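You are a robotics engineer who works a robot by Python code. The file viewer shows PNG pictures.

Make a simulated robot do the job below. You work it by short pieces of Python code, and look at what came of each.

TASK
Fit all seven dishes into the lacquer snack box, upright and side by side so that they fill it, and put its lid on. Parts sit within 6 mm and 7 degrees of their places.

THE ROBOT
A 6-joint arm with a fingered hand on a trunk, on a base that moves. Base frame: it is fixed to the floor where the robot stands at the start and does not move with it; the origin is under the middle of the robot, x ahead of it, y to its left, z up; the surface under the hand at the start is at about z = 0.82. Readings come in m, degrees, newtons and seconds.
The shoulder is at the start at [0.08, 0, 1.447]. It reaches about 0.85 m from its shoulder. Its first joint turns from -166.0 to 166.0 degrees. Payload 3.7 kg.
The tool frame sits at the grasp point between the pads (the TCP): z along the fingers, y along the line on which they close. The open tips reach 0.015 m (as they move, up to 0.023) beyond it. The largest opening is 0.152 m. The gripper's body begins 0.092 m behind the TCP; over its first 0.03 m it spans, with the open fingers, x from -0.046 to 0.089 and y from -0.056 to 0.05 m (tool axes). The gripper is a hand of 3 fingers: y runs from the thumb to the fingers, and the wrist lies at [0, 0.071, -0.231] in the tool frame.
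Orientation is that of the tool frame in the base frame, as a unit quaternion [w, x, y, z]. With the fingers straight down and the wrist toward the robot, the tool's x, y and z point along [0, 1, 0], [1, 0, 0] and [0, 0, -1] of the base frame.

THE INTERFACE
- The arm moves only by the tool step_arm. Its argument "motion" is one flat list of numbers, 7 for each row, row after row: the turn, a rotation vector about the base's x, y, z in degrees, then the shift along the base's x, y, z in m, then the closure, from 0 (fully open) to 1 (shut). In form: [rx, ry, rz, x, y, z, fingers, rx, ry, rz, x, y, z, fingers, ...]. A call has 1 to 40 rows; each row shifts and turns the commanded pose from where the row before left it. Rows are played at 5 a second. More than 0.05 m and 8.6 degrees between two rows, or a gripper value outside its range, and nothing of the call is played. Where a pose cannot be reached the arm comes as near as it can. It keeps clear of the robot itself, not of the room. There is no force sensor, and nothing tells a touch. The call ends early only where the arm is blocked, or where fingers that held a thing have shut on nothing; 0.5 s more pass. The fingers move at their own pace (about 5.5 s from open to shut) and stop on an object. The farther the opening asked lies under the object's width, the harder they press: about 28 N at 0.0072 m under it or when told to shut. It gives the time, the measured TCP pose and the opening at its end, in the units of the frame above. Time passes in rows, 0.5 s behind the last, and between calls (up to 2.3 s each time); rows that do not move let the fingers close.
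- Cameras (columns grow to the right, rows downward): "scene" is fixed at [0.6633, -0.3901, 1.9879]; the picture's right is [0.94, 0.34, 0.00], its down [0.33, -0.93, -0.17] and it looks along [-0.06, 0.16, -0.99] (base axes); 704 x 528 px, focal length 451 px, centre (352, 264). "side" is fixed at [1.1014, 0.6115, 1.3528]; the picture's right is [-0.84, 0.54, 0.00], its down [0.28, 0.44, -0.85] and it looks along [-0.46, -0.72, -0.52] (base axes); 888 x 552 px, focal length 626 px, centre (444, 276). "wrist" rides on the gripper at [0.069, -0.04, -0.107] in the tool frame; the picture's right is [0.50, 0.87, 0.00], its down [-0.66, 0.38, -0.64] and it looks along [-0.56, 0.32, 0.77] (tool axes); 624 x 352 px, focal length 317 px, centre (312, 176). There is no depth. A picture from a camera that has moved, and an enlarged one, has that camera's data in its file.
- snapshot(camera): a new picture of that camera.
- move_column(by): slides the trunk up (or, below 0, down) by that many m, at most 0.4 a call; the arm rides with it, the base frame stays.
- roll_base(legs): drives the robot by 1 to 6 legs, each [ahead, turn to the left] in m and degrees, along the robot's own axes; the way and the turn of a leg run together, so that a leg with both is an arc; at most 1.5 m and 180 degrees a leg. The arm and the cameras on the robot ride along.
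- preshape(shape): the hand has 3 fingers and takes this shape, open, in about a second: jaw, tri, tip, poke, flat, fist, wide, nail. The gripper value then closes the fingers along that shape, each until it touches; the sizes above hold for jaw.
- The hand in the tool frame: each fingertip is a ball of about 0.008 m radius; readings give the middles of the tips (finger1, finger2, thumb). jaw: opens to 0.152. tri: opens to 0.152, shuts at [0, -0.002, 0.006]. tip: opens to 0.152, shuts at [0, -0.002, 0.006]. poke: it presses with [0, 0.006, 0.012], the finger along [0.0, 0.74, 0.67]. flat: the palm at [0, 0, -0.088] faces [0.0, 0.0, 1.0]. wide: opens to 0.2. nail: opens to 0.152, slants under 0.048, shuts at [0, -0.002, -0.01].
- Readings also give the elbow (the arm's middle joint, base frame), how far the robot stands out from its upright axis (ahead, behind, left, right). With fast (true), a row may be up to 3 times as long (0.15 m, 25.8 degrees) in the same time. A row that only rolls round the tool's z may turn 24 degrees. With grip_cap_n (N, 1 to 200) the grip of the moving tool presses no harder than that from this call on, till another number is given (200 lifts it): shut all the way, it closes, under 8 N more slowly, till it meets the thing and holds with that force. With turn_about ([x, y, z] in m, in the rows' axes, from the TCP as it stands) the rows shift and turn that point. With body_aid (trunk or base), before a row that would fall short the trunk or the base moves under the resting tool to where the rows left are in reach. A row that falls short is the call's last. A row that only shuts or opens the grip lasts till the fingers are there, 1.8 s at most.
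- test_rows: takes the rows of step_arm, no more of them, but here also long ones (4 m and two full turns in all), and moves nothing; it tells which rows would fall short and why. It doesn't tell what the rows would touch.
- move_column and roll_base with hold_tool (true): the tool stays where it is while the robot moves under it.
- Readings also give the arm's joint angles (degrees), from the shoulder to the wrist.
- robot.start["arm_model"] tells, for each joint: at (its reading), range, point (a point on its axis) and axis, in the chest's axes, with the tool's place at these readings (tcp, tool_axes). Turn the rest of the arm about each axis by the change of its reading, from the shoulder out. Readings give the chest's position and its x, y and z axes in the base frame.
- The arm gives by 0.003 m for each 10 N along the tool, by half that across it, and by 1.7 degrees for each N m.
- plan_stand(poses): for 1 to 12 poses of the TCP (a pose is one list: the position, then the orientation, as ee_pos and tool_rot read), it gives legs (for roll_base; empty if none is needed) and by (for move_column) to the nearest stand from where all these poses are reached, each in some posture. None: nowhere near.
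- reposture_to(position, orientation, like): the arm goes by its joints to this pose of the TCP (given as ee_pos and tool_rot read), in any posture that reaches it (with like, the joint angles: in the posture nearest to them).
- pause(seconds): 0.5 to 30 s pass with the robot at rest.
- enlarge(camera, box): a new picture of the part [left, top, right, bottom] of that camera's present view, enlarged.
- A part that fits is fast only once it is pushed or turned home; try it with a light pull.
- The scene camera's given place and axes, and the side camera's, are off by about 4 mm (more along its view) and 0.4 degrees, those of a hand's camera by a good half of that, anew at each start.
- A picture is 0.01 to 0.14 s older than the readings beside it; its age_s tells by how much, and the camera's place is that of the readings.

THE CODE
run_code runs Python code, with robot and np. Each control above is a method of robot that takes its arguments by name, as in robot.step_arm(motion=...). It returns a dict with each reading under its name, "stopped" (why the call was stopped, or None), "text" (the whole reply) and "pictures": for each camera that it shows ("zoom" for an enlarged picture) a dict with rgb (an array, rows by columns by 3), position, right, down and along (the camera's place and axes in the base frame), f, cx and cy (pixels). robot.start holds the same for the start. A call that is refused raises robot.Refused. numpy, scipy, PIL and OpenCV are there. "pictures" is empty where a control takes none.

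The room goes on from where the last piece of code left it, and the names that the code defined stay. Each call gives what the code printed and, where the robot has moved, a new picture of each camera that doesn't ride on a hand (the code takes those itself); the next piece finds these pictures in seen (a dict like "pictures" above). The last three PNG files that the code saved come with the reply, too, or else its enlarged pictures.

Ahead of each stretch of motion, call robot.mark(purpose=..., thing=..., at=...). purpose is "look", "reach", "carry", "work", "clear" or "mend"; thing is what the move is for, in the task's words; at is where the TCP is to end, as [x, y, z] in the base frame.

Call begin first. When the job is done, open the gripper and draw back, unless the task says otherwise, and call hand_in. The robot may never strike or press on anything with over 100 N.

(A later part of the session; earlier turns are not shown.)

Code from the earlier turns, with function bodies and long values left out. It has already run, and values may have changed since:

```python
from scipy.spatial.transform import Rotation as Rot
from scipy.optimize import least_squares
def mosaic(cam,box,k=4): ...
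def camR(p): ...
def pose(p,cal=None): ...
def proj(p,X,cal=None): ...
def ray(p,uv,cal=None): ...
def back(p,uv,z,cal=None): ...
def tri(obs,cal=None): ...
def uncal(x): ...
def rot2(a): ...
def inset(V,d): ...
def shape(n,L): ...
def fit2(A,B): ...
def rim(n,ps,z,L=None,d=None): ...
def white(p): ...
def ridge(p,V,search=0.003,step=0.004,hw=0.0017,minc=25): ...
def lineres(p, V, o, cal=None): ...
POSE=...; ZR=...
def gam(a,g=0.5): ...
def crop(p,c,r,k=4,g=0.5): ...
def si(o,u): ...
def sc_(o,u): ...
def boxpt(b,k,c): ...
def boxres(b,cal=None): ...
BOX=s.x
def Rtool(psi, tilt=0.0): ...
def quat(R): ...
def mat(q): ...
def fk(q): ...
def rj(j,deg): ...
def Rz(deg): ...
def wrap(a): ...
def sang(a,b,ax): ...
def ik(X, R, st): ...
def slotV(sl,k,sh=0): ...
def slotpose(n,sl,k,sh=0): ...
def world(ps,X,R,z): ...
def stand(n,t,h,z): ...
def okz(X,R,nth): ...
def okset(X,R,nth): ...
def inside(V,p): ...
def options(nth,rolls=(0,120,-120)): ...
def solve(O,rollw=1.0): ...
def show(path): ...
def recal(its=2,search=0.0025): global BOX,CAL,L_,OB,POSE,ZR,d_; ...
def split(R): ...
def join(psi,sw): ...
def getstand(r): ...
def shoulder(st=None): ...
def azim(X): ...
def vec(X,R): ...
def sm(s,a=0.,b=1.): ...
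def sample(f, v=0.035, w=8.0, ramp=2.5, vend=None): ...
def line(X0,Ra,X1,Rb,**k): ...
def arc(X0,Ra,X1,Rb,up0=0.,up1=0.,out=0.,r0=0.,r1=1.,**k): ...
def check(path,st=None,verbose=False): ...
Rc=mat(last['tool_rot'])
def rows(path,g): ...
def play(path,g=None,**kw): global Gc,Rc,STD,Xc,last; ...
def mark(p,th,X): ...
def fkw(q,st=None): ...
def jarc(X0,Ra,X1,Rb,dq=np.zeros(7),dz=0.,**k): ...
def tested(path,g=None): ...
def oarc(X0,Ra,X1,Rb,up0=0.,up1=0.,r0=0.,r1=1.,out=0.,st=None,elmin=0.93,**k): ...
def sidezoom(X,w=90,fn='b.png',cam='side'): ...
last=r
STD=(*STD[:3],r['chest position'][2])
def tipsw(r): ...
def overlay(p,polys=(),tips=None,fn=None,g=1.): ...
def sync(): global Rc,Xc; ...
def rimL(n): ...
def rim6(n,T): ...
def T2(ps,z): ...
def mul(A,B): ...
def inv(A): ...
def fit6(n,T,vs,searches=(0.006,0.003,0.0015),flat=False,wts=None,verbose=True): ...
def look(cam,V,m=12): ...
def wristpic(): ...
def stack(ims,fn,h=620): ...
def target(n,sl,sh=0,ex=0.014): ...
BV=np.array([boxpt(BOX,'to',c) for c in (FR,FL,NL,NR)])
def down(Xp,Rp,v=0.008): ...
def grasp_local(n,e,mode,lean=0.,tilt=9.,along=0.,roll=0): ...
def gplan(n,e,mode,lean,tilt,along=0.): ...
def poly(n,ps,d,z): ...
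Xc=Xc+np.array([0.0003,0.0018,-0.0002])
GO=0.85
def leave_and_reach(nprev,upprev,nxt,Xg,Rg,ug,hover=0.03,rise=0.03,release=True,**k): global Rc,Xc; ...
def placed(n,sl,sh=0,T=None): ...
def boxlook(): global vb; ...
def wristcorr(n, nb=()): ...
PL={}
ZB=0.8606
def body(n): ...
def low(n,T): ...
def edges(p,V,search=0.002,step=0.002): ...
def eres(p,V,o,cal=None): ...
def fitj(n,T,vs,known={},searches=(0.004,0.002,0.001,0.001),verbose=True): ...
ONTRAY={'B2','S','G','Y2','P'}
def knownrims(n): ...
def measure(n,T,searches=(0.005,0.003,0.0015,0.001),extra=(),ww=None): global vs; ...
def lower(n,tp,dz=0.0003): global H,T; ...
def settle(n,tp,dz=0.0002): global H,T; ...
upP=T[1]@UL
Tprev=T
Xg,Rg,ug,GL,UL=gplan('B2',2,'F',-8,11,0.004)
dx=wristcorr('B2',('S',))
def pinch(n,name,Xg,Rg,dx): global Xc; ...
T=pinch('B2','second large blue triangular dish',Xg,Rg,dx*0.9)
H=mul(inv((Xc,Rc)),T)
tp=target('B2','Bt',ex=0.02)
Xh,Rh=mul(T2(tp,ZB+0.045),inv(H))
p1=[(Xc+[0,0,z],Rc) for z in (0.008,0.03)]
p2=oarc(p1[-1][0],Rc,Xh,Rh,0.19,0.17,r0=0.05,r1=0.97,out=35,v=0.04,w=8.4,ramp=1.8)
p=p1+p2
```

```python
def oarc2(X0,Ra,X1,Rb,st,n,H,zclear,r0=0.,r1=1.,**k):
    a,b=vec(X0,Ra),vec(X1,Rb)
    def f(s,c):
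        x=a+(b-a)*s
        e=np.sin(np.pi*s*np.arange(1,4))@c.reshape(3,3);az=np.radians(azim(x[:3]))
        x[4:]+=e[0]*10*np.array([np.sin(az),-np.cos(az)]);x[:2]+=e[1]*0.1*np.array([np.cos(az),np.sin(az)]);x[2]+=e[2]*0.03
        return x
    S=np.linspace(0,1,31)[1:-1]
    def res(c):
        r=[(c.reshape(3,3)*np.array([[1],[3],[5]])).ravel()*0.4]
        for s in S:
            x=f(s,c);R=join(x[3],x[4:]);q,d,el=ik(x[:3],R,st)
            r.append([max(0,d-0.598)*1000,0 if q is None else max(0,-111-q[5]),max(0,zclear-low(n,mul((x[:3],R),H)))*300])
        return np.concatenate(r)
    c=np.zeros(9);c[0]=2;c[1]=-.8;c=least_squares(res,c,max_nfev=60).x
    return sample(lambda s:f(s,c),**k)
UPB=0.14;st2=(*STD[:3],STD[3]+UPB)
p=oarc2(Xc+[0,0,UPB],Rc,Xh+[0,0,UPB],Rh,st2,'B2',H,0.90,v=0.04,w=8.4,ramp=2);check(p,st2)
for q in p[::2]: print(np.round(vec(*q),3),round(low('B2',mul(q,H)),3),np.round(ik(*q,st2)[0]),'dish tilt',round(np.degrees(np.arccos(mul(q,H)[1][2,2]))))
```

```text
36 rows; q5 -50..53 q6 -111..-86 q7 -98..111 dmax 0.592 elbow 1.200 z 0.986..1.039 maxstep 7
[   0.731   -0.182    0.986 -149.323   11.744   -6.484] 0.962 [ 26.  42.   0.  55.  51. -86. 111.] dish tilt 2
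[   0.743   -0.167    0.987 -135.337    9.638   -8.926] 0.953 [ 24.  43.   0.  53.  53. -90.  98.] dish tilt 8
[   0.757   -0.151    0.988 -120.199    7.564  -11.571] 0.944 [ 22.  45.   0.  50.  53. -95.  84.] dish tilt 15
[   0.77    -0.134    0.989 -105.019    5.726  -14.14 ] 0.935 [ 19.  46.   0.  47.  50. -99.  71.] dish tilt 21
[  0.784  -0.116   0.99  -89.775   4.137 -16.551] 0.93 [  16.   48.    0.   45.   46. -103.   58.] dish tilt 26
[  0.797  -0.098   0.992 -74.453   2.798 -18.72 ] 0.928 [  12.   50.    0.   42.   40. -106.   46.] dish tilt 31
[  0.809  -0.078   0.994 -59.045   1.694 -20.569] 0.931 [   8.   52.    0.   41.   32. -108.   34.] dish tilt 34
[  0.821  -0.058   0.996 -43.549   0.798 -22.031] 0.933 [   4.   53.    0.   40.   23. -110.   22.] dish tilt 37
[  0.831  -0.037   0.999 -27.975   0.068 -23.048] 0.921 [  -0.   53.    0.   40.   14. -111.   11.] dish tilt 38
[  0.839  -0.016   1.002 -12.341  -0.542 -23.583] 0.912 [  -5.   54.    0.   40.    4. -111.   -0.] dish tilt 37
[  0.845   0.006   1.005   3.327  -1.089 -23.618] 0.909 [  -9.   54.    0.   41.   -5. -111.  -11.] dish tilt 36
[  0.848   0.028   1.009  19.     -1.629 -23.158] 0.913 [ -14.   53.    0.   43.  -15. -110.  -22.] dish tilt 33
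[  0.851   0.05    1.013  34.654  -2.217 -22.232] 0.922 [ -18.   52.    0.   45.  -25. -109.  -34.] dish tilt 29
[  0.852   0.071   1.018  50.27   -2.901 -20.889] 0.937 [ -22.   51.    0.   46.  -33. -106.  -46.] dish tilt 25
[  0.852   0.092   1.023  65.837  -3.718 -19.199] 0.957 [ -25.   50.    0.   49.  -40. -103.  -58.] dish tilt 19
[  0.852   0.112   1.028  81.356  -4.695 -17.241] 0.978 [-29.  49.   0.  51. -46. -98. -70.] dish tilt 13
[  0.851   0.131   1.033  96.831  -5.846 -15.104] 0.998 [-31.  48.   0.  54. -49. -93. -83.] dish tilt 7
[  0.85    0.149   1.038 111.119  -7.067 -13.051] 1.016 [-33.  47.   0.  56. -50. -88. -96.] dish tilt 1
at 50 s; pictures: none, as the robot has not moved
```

```python
mark('carry','second large blue triangular dish',mul(T2(tp,ZB),inv(H))[0])
def column(by,hold=False):
    global Xc,STD,last
    z0=STD[3];r=robot.move_column(by=by,hold_tool=True) if hold else robot.move_column(by=by)
    last=r;STD=(*STD[:3],r['chest position'][2])
    if not hold: Xc=Xc+[0,0,STD[3]-z0]
    print('t',r['clock'],r['stopped'],'chest',STD[3],'err mm',np.round((np.array(r['ee_pos'])-Xc)*1000,1),r['finger_gap'],r['joint angles'])
column(UPB)
T=measure('B2',mul((Xc,Rc),H),(0.01,0.006,0.003,0.0015,0.001));print(rim6('B2',T))
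```

```text
t 52.1 None chest 1.429 err mm [2.  0.6 2.9] 0.0069 [26.2, 42.2, 0.0, 54.9, 50.1, -85.0, 113.4]
B2 [ 0.7743 -0.1556  0.9903] yaw 162.36 tilt x -1.76 y 1.58 [('scene', [106, 95, 37], 0.11), ('side', [120, 190, 67], 0.08), ('wrist', [21, 71, 92], 0.07)] 
 known [(85, 0.23), (57, 0.11), (75, 0.05), (78, 0.06)] dw [ 0.9 -0.5  0.4  1.5  3.4 -1.3]
[[ 0.7533 -0.2217  0.9929]
 [ 0.8831 -0.1545  0.9873]
 [ 0.6861 -0.0919  0.9908]]
at 52 s; pictures: scene, side, a.png, b.png
```

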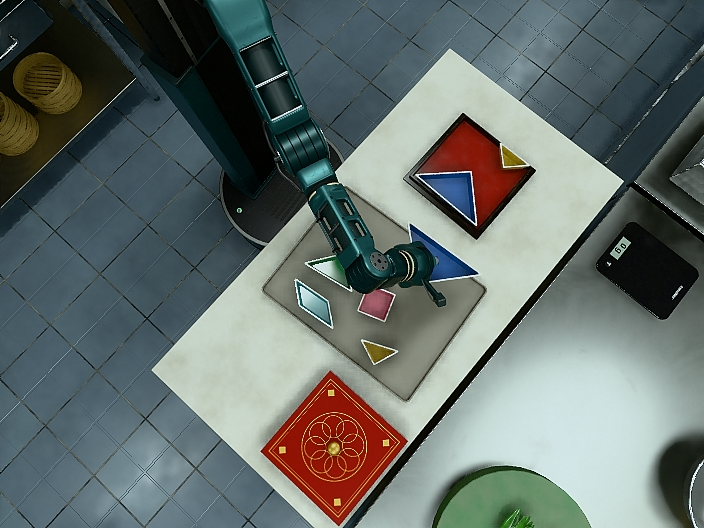

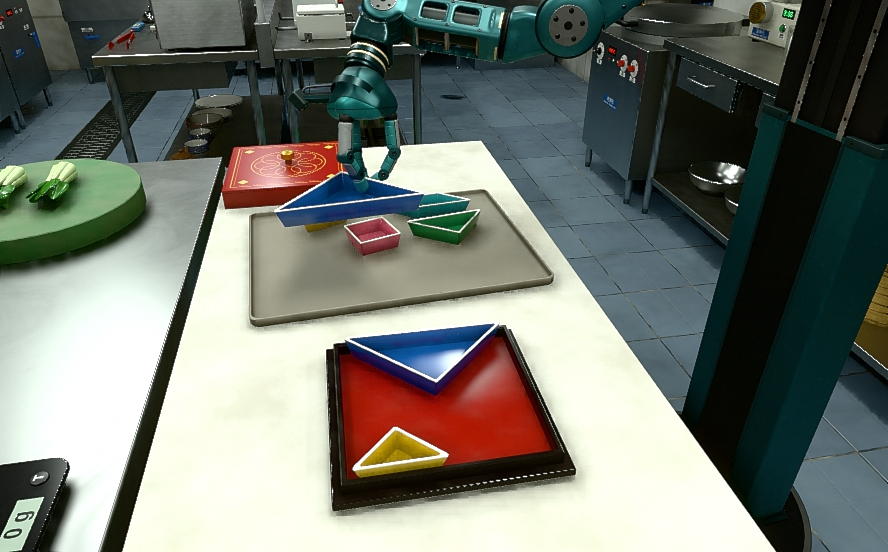

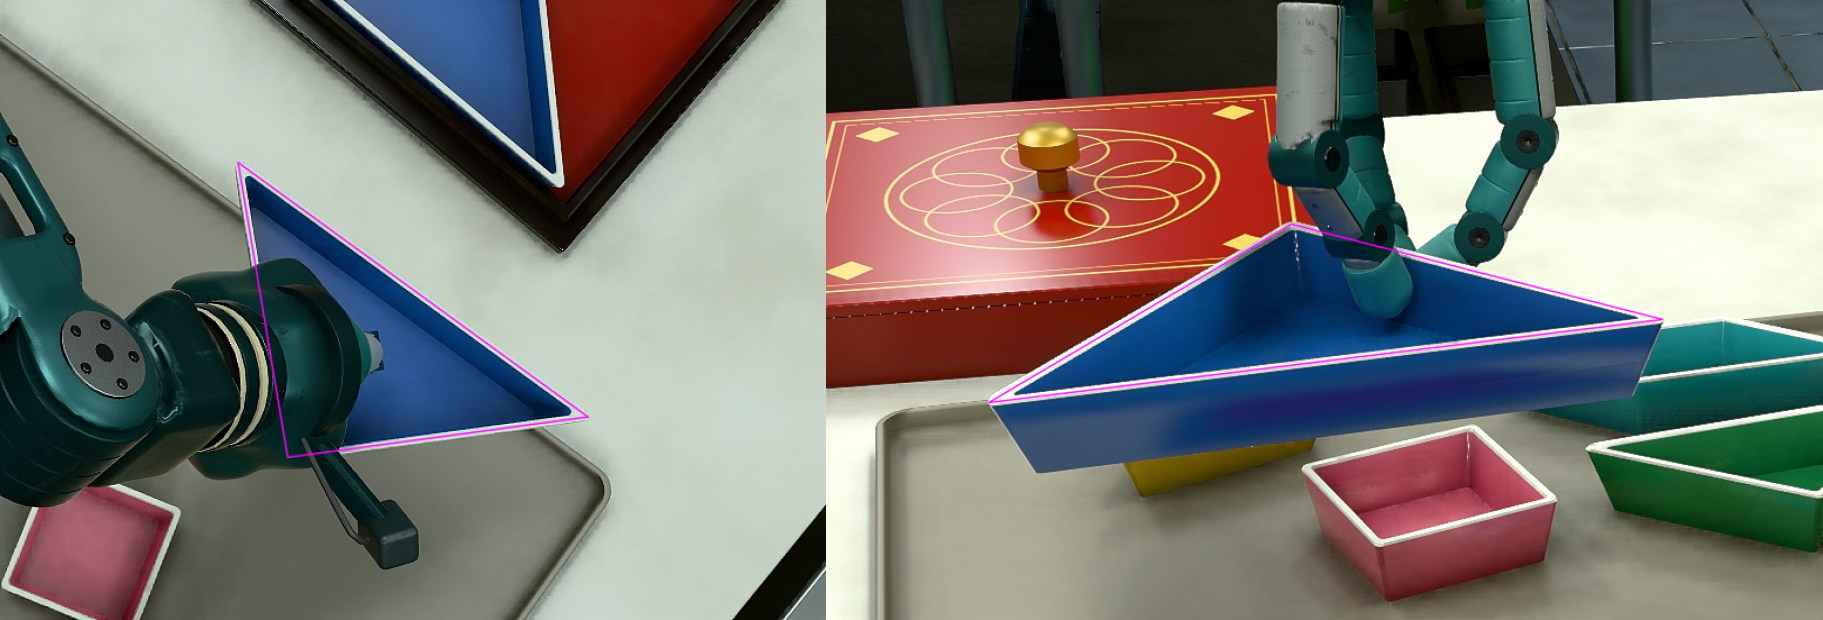

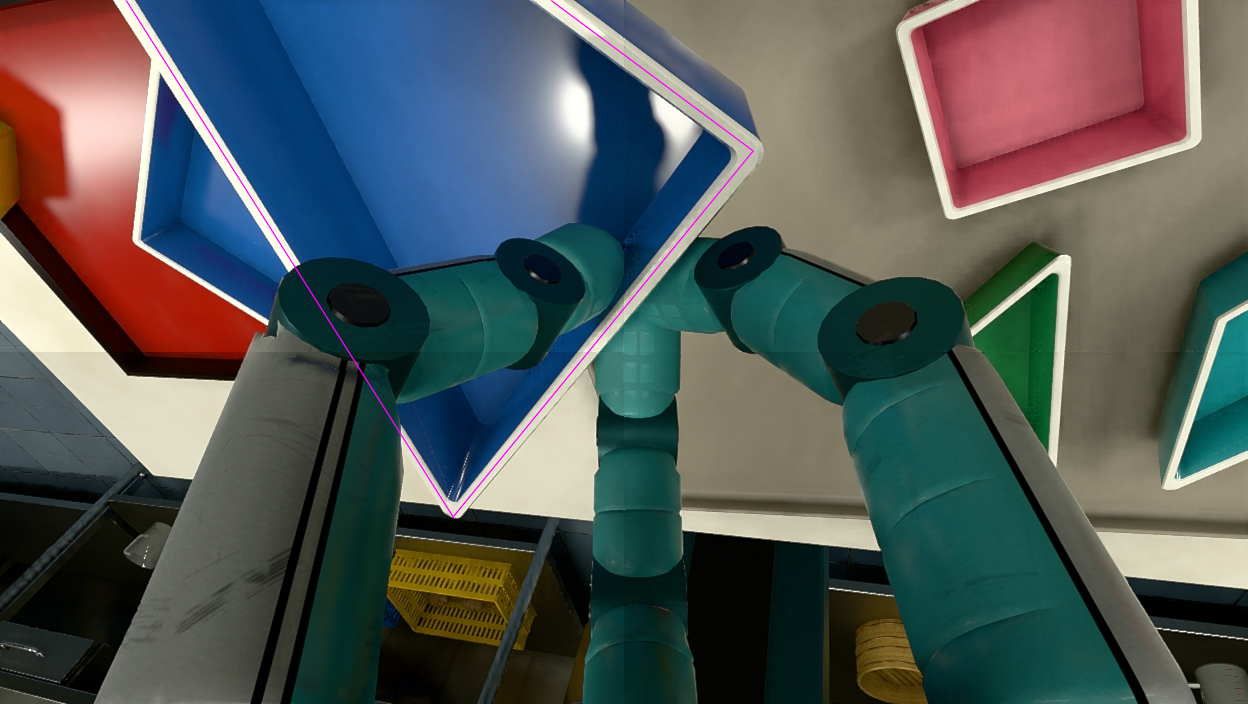

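```python
H=mul(inv((Xc,Rc)),T);Xh,Rh=mul(T2(tp,ZB+0.038),inv(H))
p=oarc2(Xc,Rc,Xh+[0,0,UPB],Rh,STD,'B2',H,0.90,v=0.04,w=8.0,ramp=2.5);check(p)
print('low',min(low('B2',mul(q,H)) for q in p),'tilt',max(np.degrees(np.arccos(min(1,mul(q,H)[1][2,2]))) for q in p))
if tested(p):
    play(p)
    T=measure('B2',mul((Xc,Rc),H),(0.01,0.006,0.003,0.0015,0.001))
    if np.ptp(rim6('B2',T)[:,2])<0.008 and np.linalg.norm(T[0][:2]-tp[:2])<0.008:
        column(-UPB)
        T=measure('B2',(T[0]-[0,0,UPB],T[1]),extra=[BV]);print('target',tp[:2],np.degrees(tp[2]))
```

```text
38 rows; q5 -52..53 q6 -111..-85 q7 -96..111 dmax 0.588 elbow 1.199 z 0.985..1.030 maxstep 7
low 0.9058322079089 tilt 40.321440635766784
every row is in reach
t 60.3 stopped None pos [0.8538, 0.1541, 1.0339] err mm [2.8 1.7 3.5] deg [-0.4  -0.11  0.  ] gap 0.0069 
 tips [[0.0046, 0.0026, 0.0052], [-0.0053, 0.0026, 0.0027], [0.0001, -0.0115, 0.0062]] q [-34.3, 47.1, 0.0, 54.0, -52.3, -86.2, -96.0] chest z 1.429
B2 [0.8787 0.1058 1.0394] yaw 68.04 tilt x -0.36 y -0.14 [('scene', [130, 146, 59], 0.07), ('side', [75, 190, 79], 0.07), ('wrist', [26, 83, 114], 0.05)] 
 known [(41, 0.12)] dw [-0.2 -0.7 -0.2 -1.6  1.3 -0. ]
t 62.5 None chest 1.2901 err mm [2.7 1.3 0.3] 0.0069 [-34.2, 47.2, 0.0, 53.9, -52.0, -86.2, -96.1]
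B2 [0.8792 0.1061 0.8994] yaw 68.03 tilt x -0.16 y -0.08 [('scene', [130, 186, 89], 0.09), ('side', [56, 168, 94], 0.1), ('wrist', [26, 44, 98], 0.03)] 
 known [(43, 0.09)] dw [-1.2 -0.8 -1.1  1.   3.1  2.7]
target [0.8765 0.1053] 67.90478266939361
at 62 s; pictures: scene, side, a.png, b.png
```

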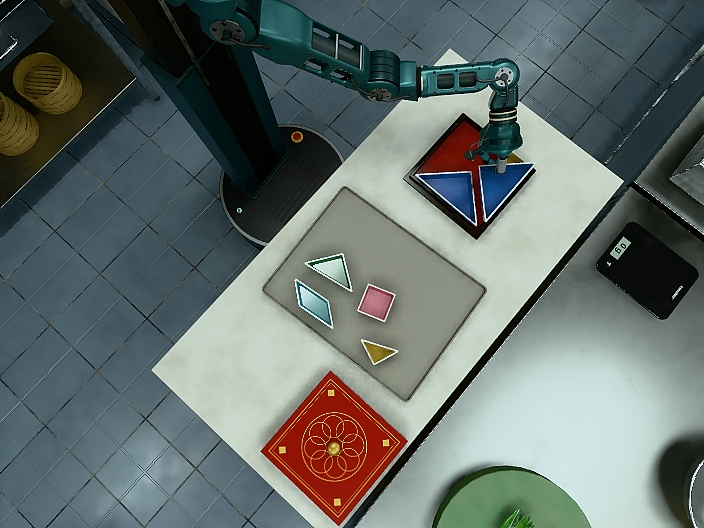

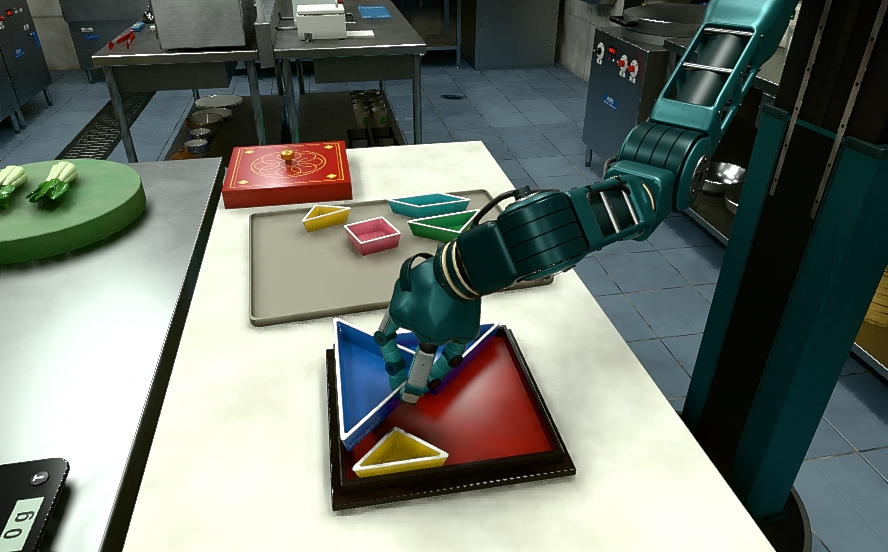

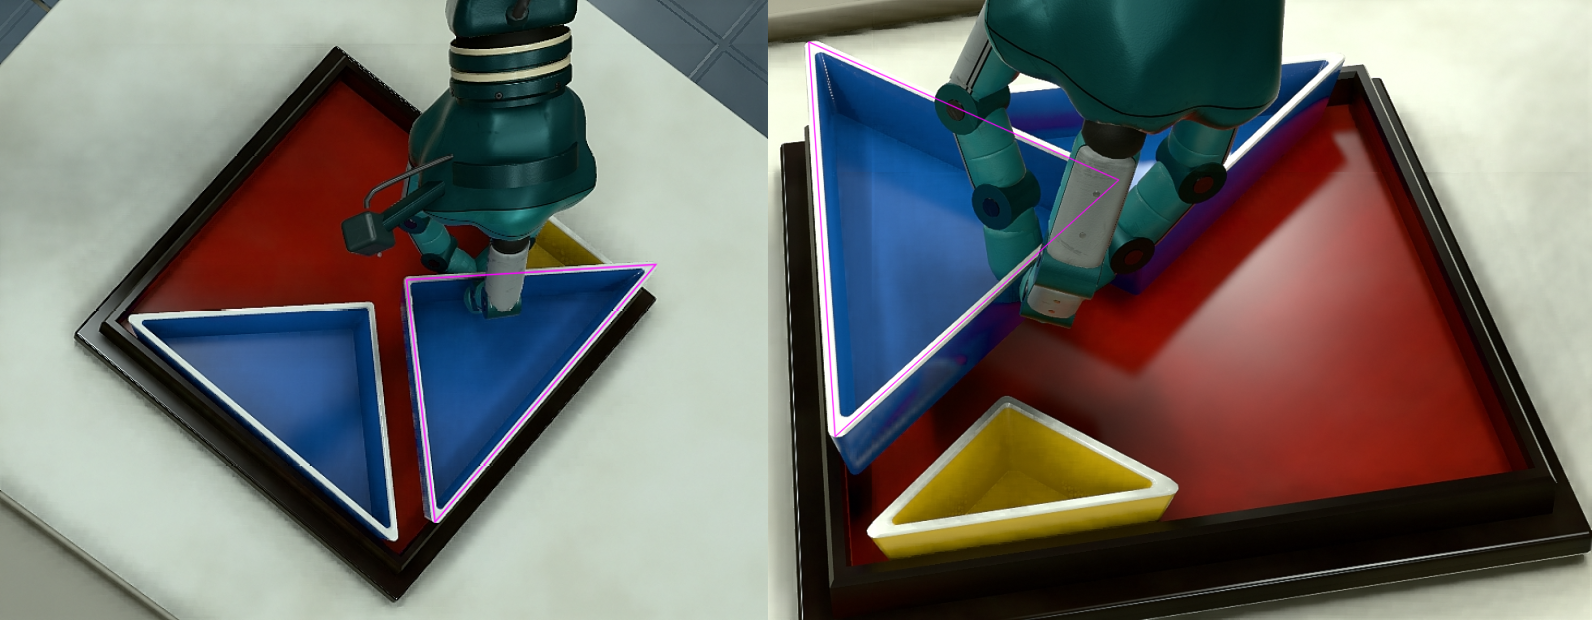

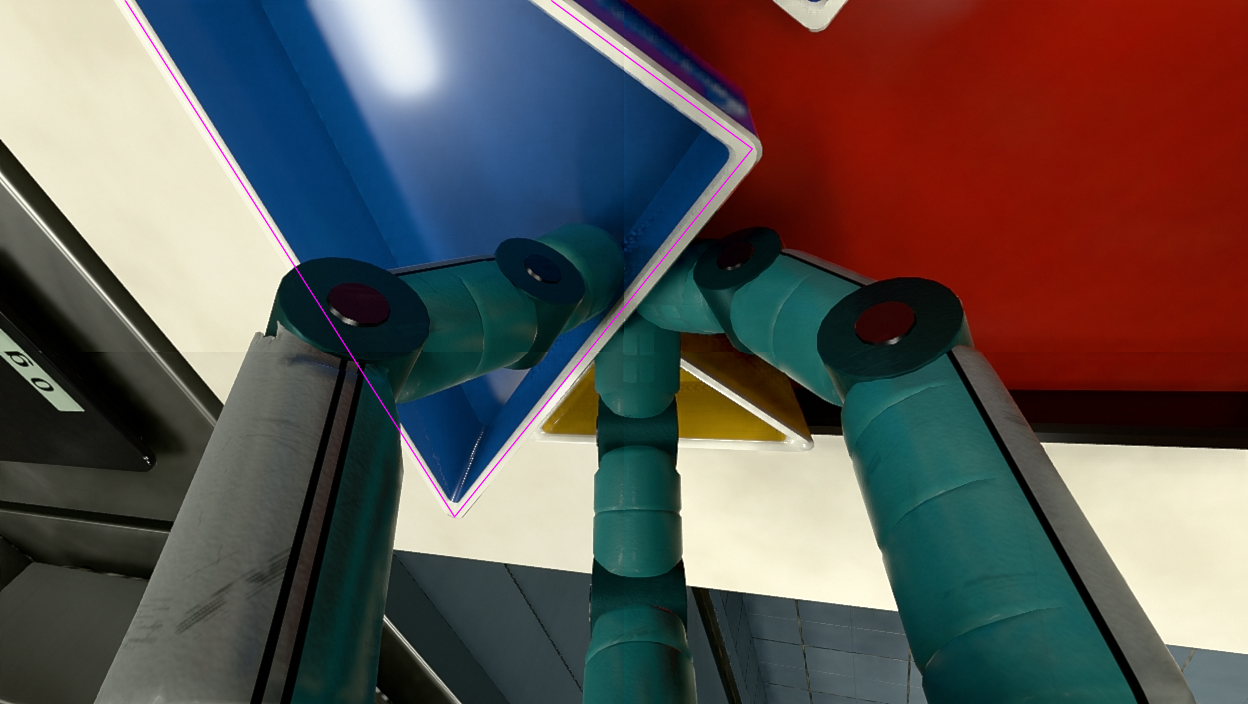

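```python
ZB=0.8608
lower('B2',tp,dz=0.0)
```

```text
7 rows; q5 -52..-52 q6 -86..-82 q7 -96..-90 dmax 0.581 elbow 1.078 z 0.853..0.890 maxstep 2
t 64.2 stopped None pos [0.8504, 0.155, 0.8551] err mm [2.1 3.3 1.9] deg [-0.01  0.04  0.04] gap 0.0069 
 tips [[0.0046, 0.0026, 0.0052], [-0.0053, 0.0026, 0.0027], [0.0001, -0.0115, 0.0062]] q [-34.3, 46.5, 0.0, 47.1, -52.5, -81.7, -90.0] chest z 1.2902
B2 [0.8759 0.1062 0.8608] yaw 67.99 tilt x -0.18 y 0.07 [('scene', [130, 190, 98], 0.14), ('side', [89, 190, 97], 0.14), ('wrist', [26, 43, 125], 0.03)] 
 known [(11, 0.35), (51, 0.16)] dw [-0.8 -0.5 -0.5  2.2  2.8  0.2]
off target (box axes, mm) [-0.9  0.7] yaw 0.09 rim over seat [ 0.   0.4 -0.3]
at 64 s; pictures: scene, side, a.png, b.png
```

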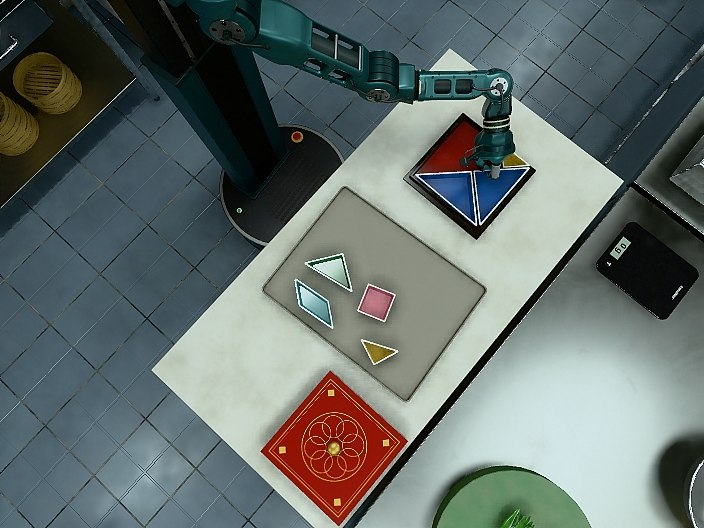

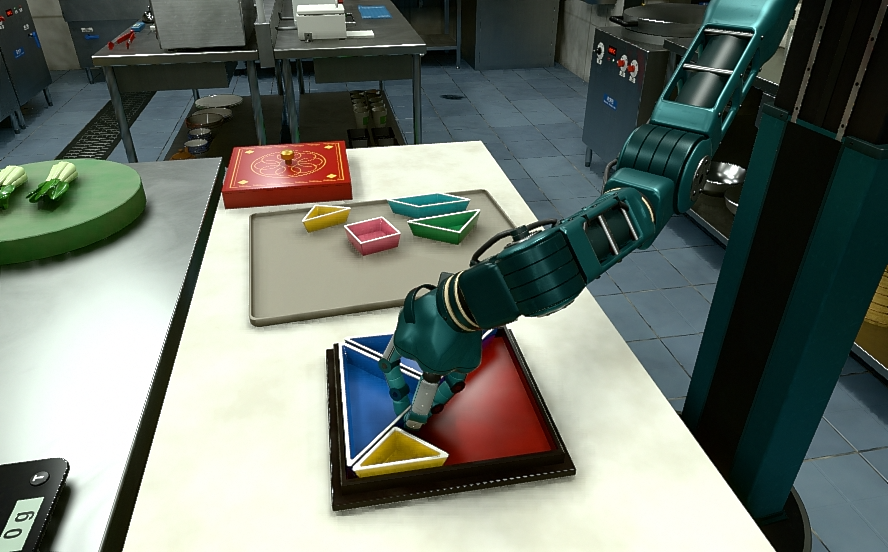

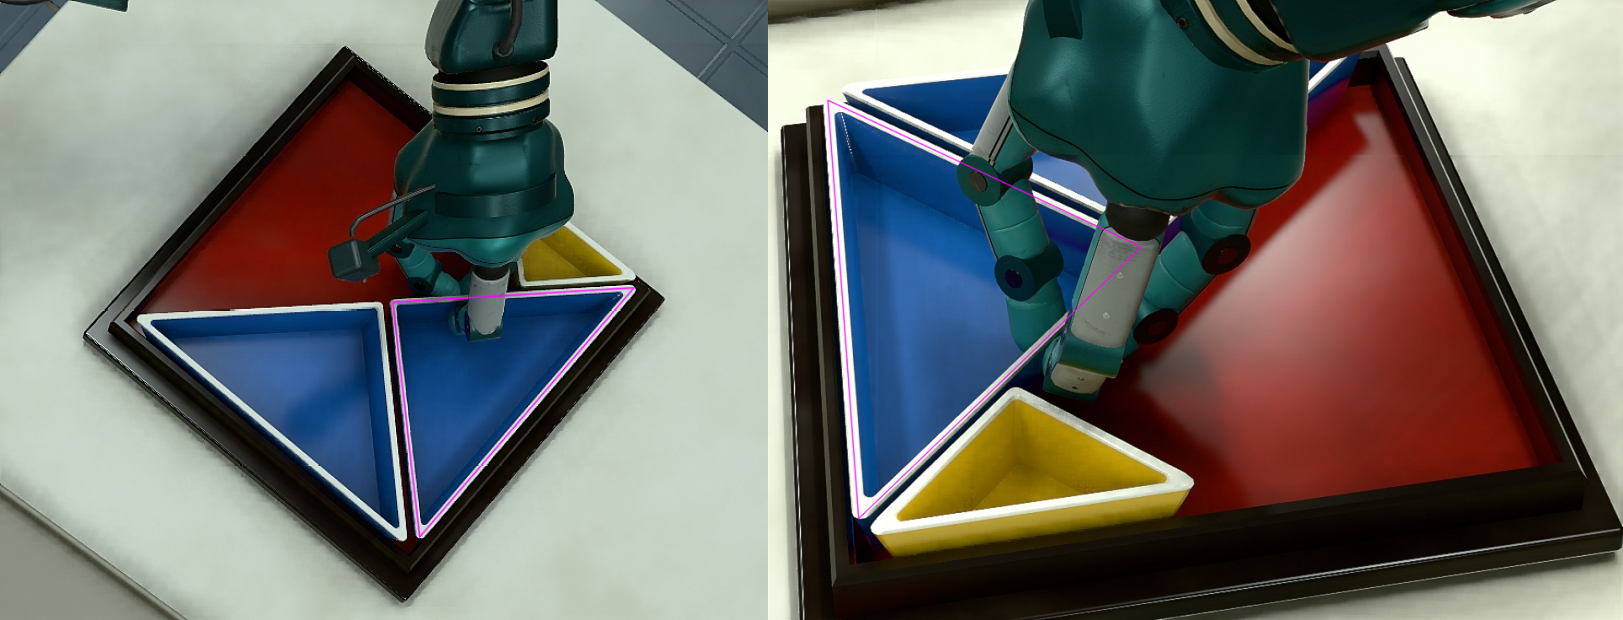

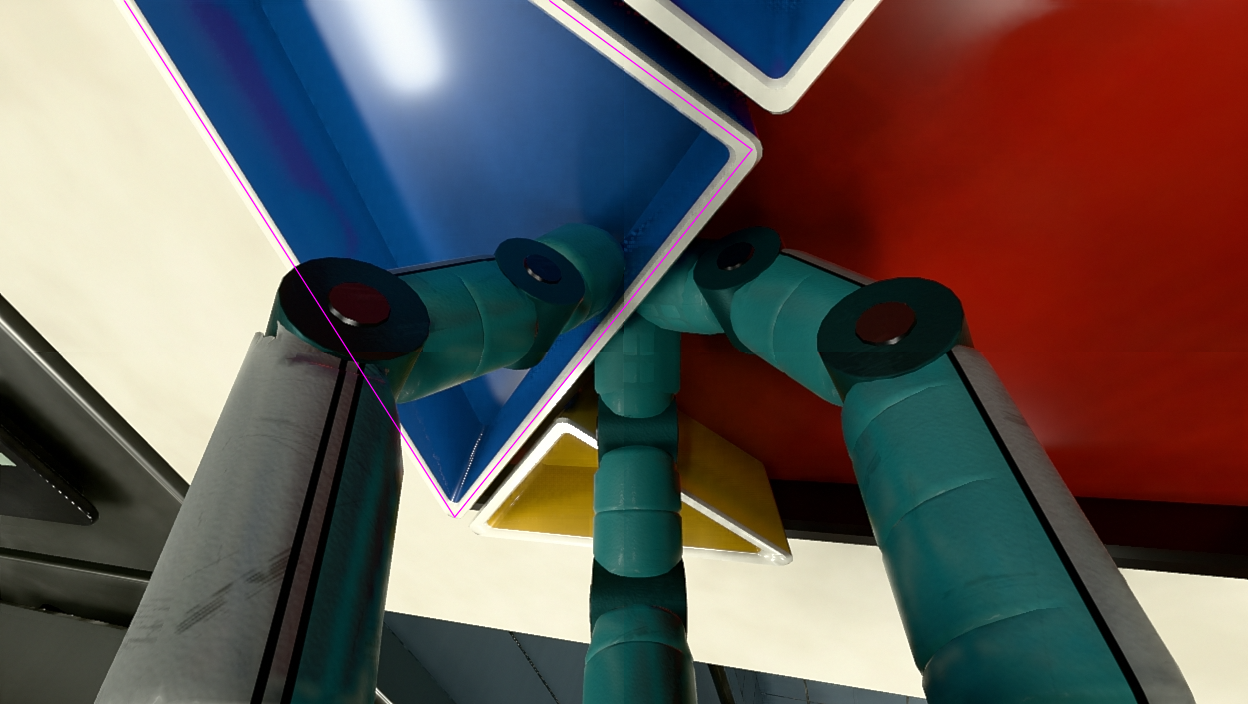

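```python
def leave_and_reach(nprev,upprev,nxt,Xg,Rg,ug,hover=0.03,rise=0.03,gr=GO,**k):
    X1=Xc+upprev*rise
    p1=[(Xc+upprev*rise*s,Rc) for s in (0.15,0.5,1.0)]
    p2=oarc(X1,Rc,Xg+ug*hover,Rg,0.03,0.04,v=0.035,ramp=1.8,**k);check(p1+p2)
    if not tested(p1+p2,GO): raise RuntimeError('not reachable')
    mark('clear',nprev,X1);play([(Xc,Rc)]+p1,gr)
    mark('reach',nxt,Xg);play(p2,GO)
SL={'B1':('Br',0),'Y1':('Yb',0),'B2':('Bt',0),'S':('S',3),'G':('G',0),'Y2':('Ya',0),'P':('P',2)}
def survey(new=None,Tn=None):
    boxlook()
    if new: PL[new]=(np.r_[Tn[0][:2],ZB],Tn[1])
    for n in list(PL): placed(n,*SL[n])
    stack([overlay(v,[rim6(n,PL[n]) for n in PL]) for v in vb],'a.png')
upP=T[1]@UL;Tprev=T
Xc=Xc+np.array([0.0015,0.0015,0.001])
Xg,Rg,ug,GL,UL=gplan('S',3,'F',-7,9.5)
print(ik(Xg,Rg,STD)[:2],ik(*mul(T2(target('S','S',3),ZB),GL),STD)[:2])
assert ik(*mul(T2(target('S','S',3),ZB),GL),STD)[1]<0.597
leave_and_reach('second large blue triangular dish',upP,'pink square dish',Xg,Rg,ug,gr=0.89)
survey('B2',Tprev);dx=wristcorr('S',('G','Y2'))
```

```text
(array([  12.1275,   28.732 ,    0.    ,   80.2137,  -40.8805,  -79.4788, -116.957 ]), np.float64(0.5090322918420243)) (array([-41.2402,  45.5371,   0.    ,  50.6606, -49.6613, -90.1568, -88.9331]), np.float64(0.5761030881272331))
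17 rows; q5 -52..-41 q6 -94..-82 q7 -122..-90 dmax 0.581 elbow 1.010 z 0.859..0.906 maxstep 8
every row is in reach
t 65.8 stopped None pos [0.8455, 0.1586, 0.883] err mm [-2.7  1.5 -0.9] deg [-0.01  0.04  0.04] gap 0.0173 
 tips [[0.0142, 0.008, 0.005], [-0.015, 0.0093, 0.0062], [0.0003, -0.016, 0.0065]] q [-34.8, 46.0, 0.0, 54.0, -52.1, -86.0, -94.8] chest z 1.2902
t 69.1 stopped None pos [0.683, -0.2382, 0.8745] err mm [-0.6 -2.8 -0.8] deg [-0.01 -0.35  0.23] gap 0.0229 
 tips [[0.0173, 0.0101, 0.0052], [-0.0174, 0.01, 0.0052], [-0.0006, -0.0186, 0.0064]] q [12.1, 29.8, 0.0, 84.9, -40.1, -83.6, -120.7] chest z 1.2902
B1 off nominal (box axes, mm) [-1. -2.] yaw -0.42 rim z [0.8606 0.8603 0.861 ]
Y1 off nominal (box axes, mm) [1.3 3.3] yaw -0.01 rim z [0.8612 0.8608 0.8609]
B2 off nominal (box axes, mm) [0.4 0.7] yaw 0.01 rim z [0.8608 0.8612 0.8605]
seen offset mm [1.7 3.1 1.9] {'S': 58, 'G': 0, 'Y2': 33}
at 69 s; pictures: scene, side, a.png, b.png
```

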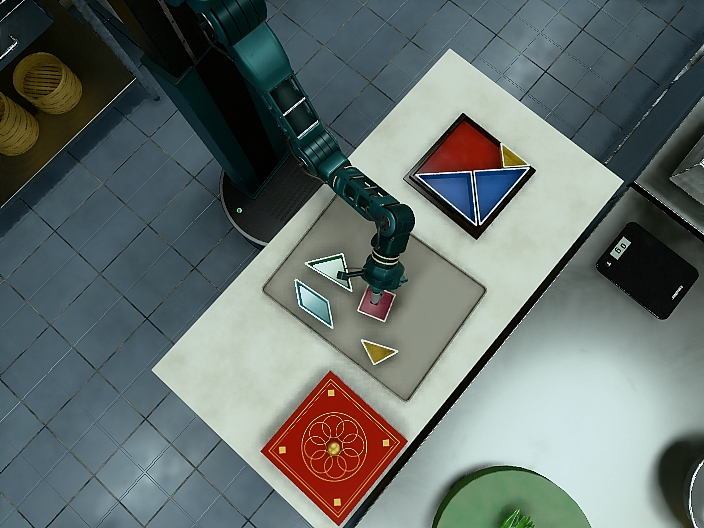

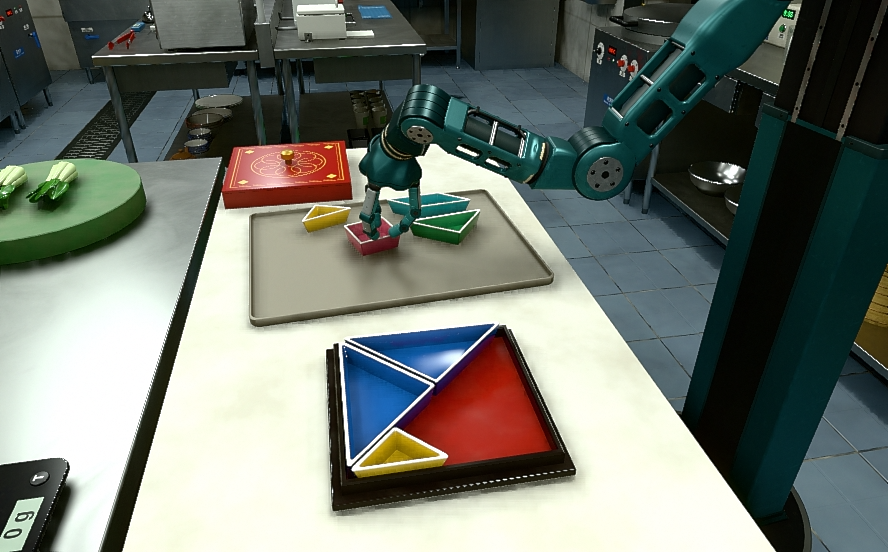

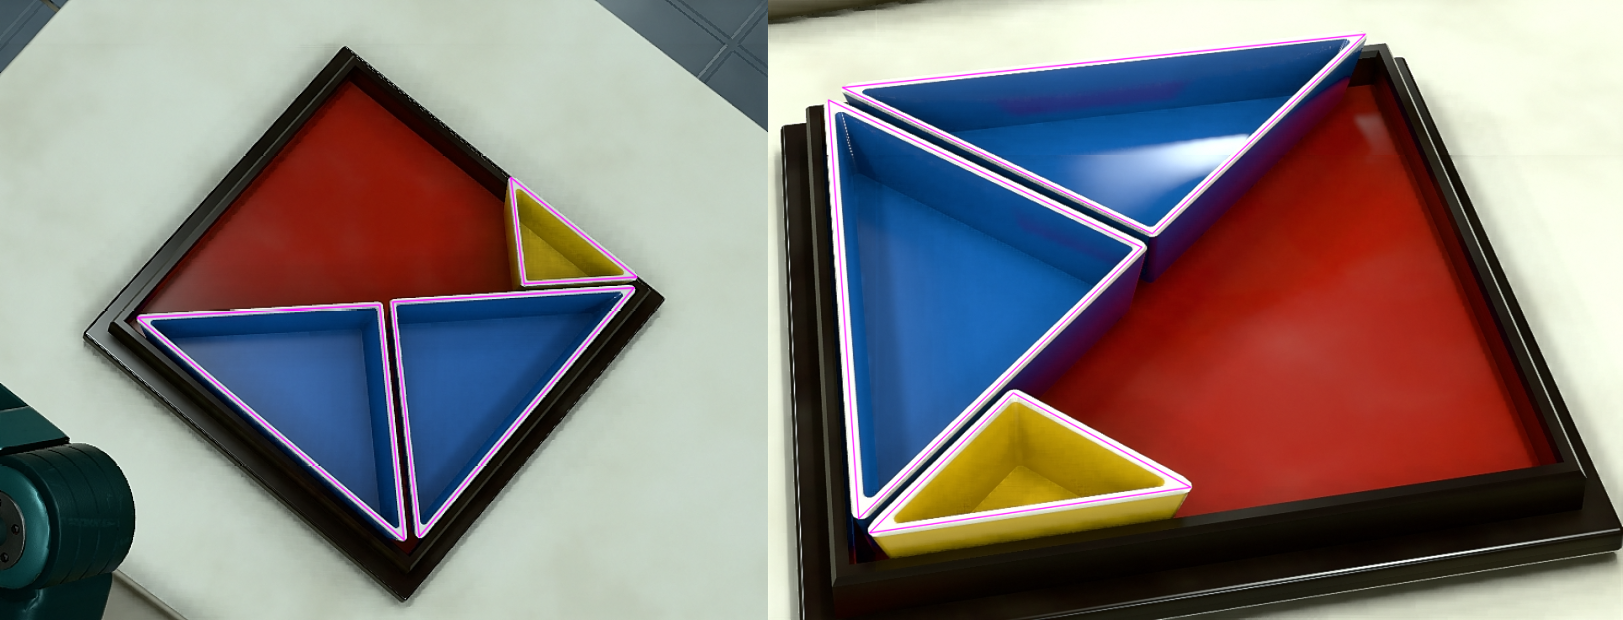

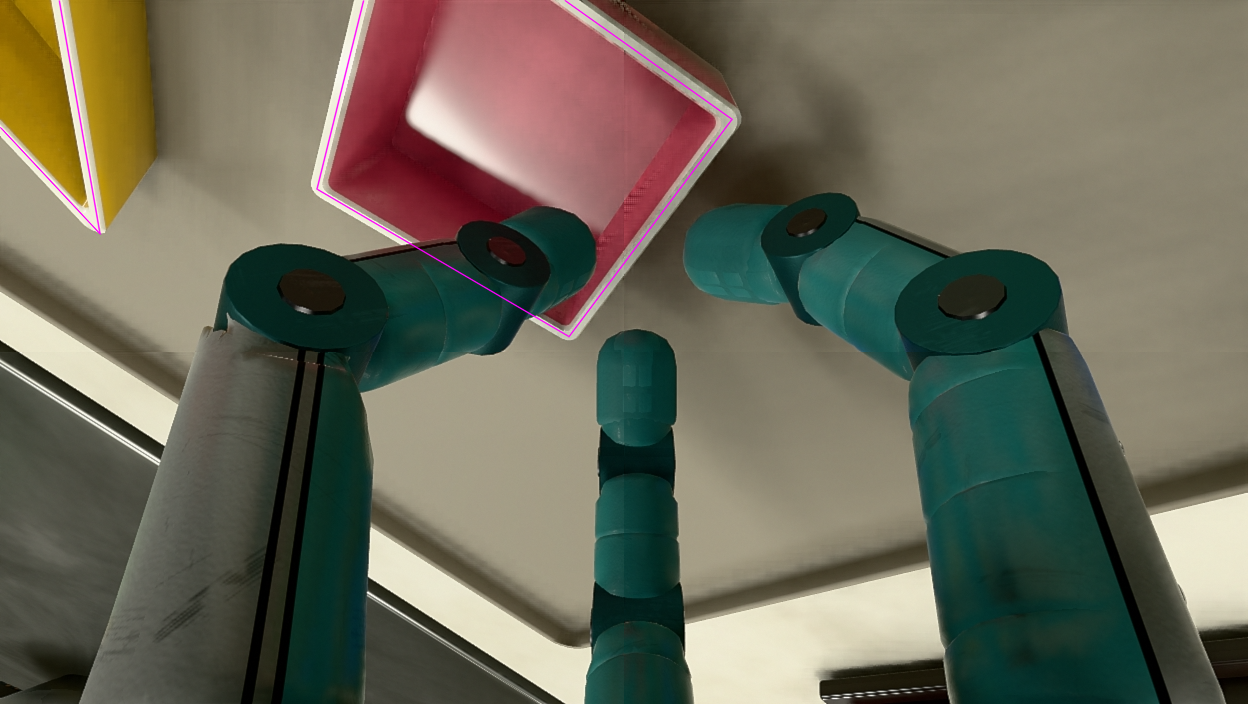

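```python
def tgt(n,off): p=slotpose(n,SL[n][0],3,SL[n][1]);p[:2]+=rot2(BOX[2])@np.array(off)/1000;return p
def carry(n,name,tp,hover=0.036):
    global H,T
    H=mul(inv((Xc,Rc)),T);Xh,Rh=mul(T2(tp,ZB+hover),inv(H))
    p1=[(Xc+[0,0,z],Rc) for z in (0.005,0.017,0.035)]
    p=p1+oarc(p1[-1][0],Rc,Xh,Rh,0.045,0.04,v=0.033,ramp=1.8);check(p)
    print('low',np.round([low(n,mul(q,H)) for q in p],3))
    if not tested(p): raise RuntimeError('not reachable')
    mark('carry',name,mul(T2(tp,ZB),inv(H))[0]);play(p);ONTRAY.discard(n)
    T=measure(n,mul((Xc,Rc),H),(0.007,0.004,0.002,0.001),extra=[BV]);print('target',tp[:2],np.degrees(tp[2]))
def held_ok(n): return 0.004<last['finger_gap']<0.010 and np.linalg.norm(T[0]-np.r_[POSE[n][:2],ZR])<0.005 and T[1][2,2]>0.997
T=pinch('S','pink square dish',Xg,Rg,dx*0.7)
tp=tgt('S',(0.2,1.9))
if held_ok('S'): carry('S','pink square dish',tp)
```

```text
t 71.8 stopped None pos [0.6848, -0.2381, 0.8474] err mm [1.4 1.5 1.9] deg [-0.13 -0.34  0.22] gap 0.0056 
 tips [[0.006, 0.0033, 0.0034], [-0.0049, 0.0026, 0.0051], [-0.0005, -0.0119, 0.0057]] q [12.1, 28.8, 0.0, 80.6, -40.7, -79.5, -117.2] chest z 1.2902
was [ 0.6821 -0.2793] -2.7403219964953145
S [ 0.6815 -0.279   0.8511] yaw -2.58 tilt x 0.72 y 0.05 [('scene', [56, 56, 56, 10], 0.09), ('side', [44, 30, 56, 17], 0.06), ('wrist', [36, 47, 4, 50], 0.06)] 
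 known [(3, 0.03)] dw [-0.9 -0.2  0.1  1.2  2.3 -1. ]
19 rows; q5 -51..-40 q6 -102..-80 q7 -123..-94 dmax 0.566 elbow 1.008 z 0.851..0.918 maxstep 8
low [0.829 0.841 0.859 0.868 0.878 0.884 0.888 0.891 0.893 0.895 0.896 0.896 0.896 0.895 0.893 0.891 0.887 0.879 0.87 ]
every row is in reach
t 76.2 stopped None pos [0.8163, 0.2239, 0.8944] err mm [2.6 1.6 3.6] deg [ 0.01 -0.13  0.1 ] gap 0.0056 
 tips [[0.006, 0.0033, 0.0034], [-0.0049, 0.0026, 0.0051], [-0.0005, -0.0119, 0.0057]] q [-41.6, 46.6, 0.0, 56.6, -50.7, -94.6, -93.9] chest z 1.2902
S [0.8303 0.186  0.8975] yaw 22.68 tilt x 0.76 y 0.39 [('scene', [56, 56, 39, 27], 0.09), ('side', [25, 53, 56, 35], 0.12), ('wrist', [35, 46, 3, 41], 0.06)] 
 known [(23, 0.02)] dw [-0.9 -0.3  0.1  3.3  2.8  1.6]
target [0.8288 0.1859] 22.90478266939362
at 76 s; pictures: scene, side, a.png, b.png
```

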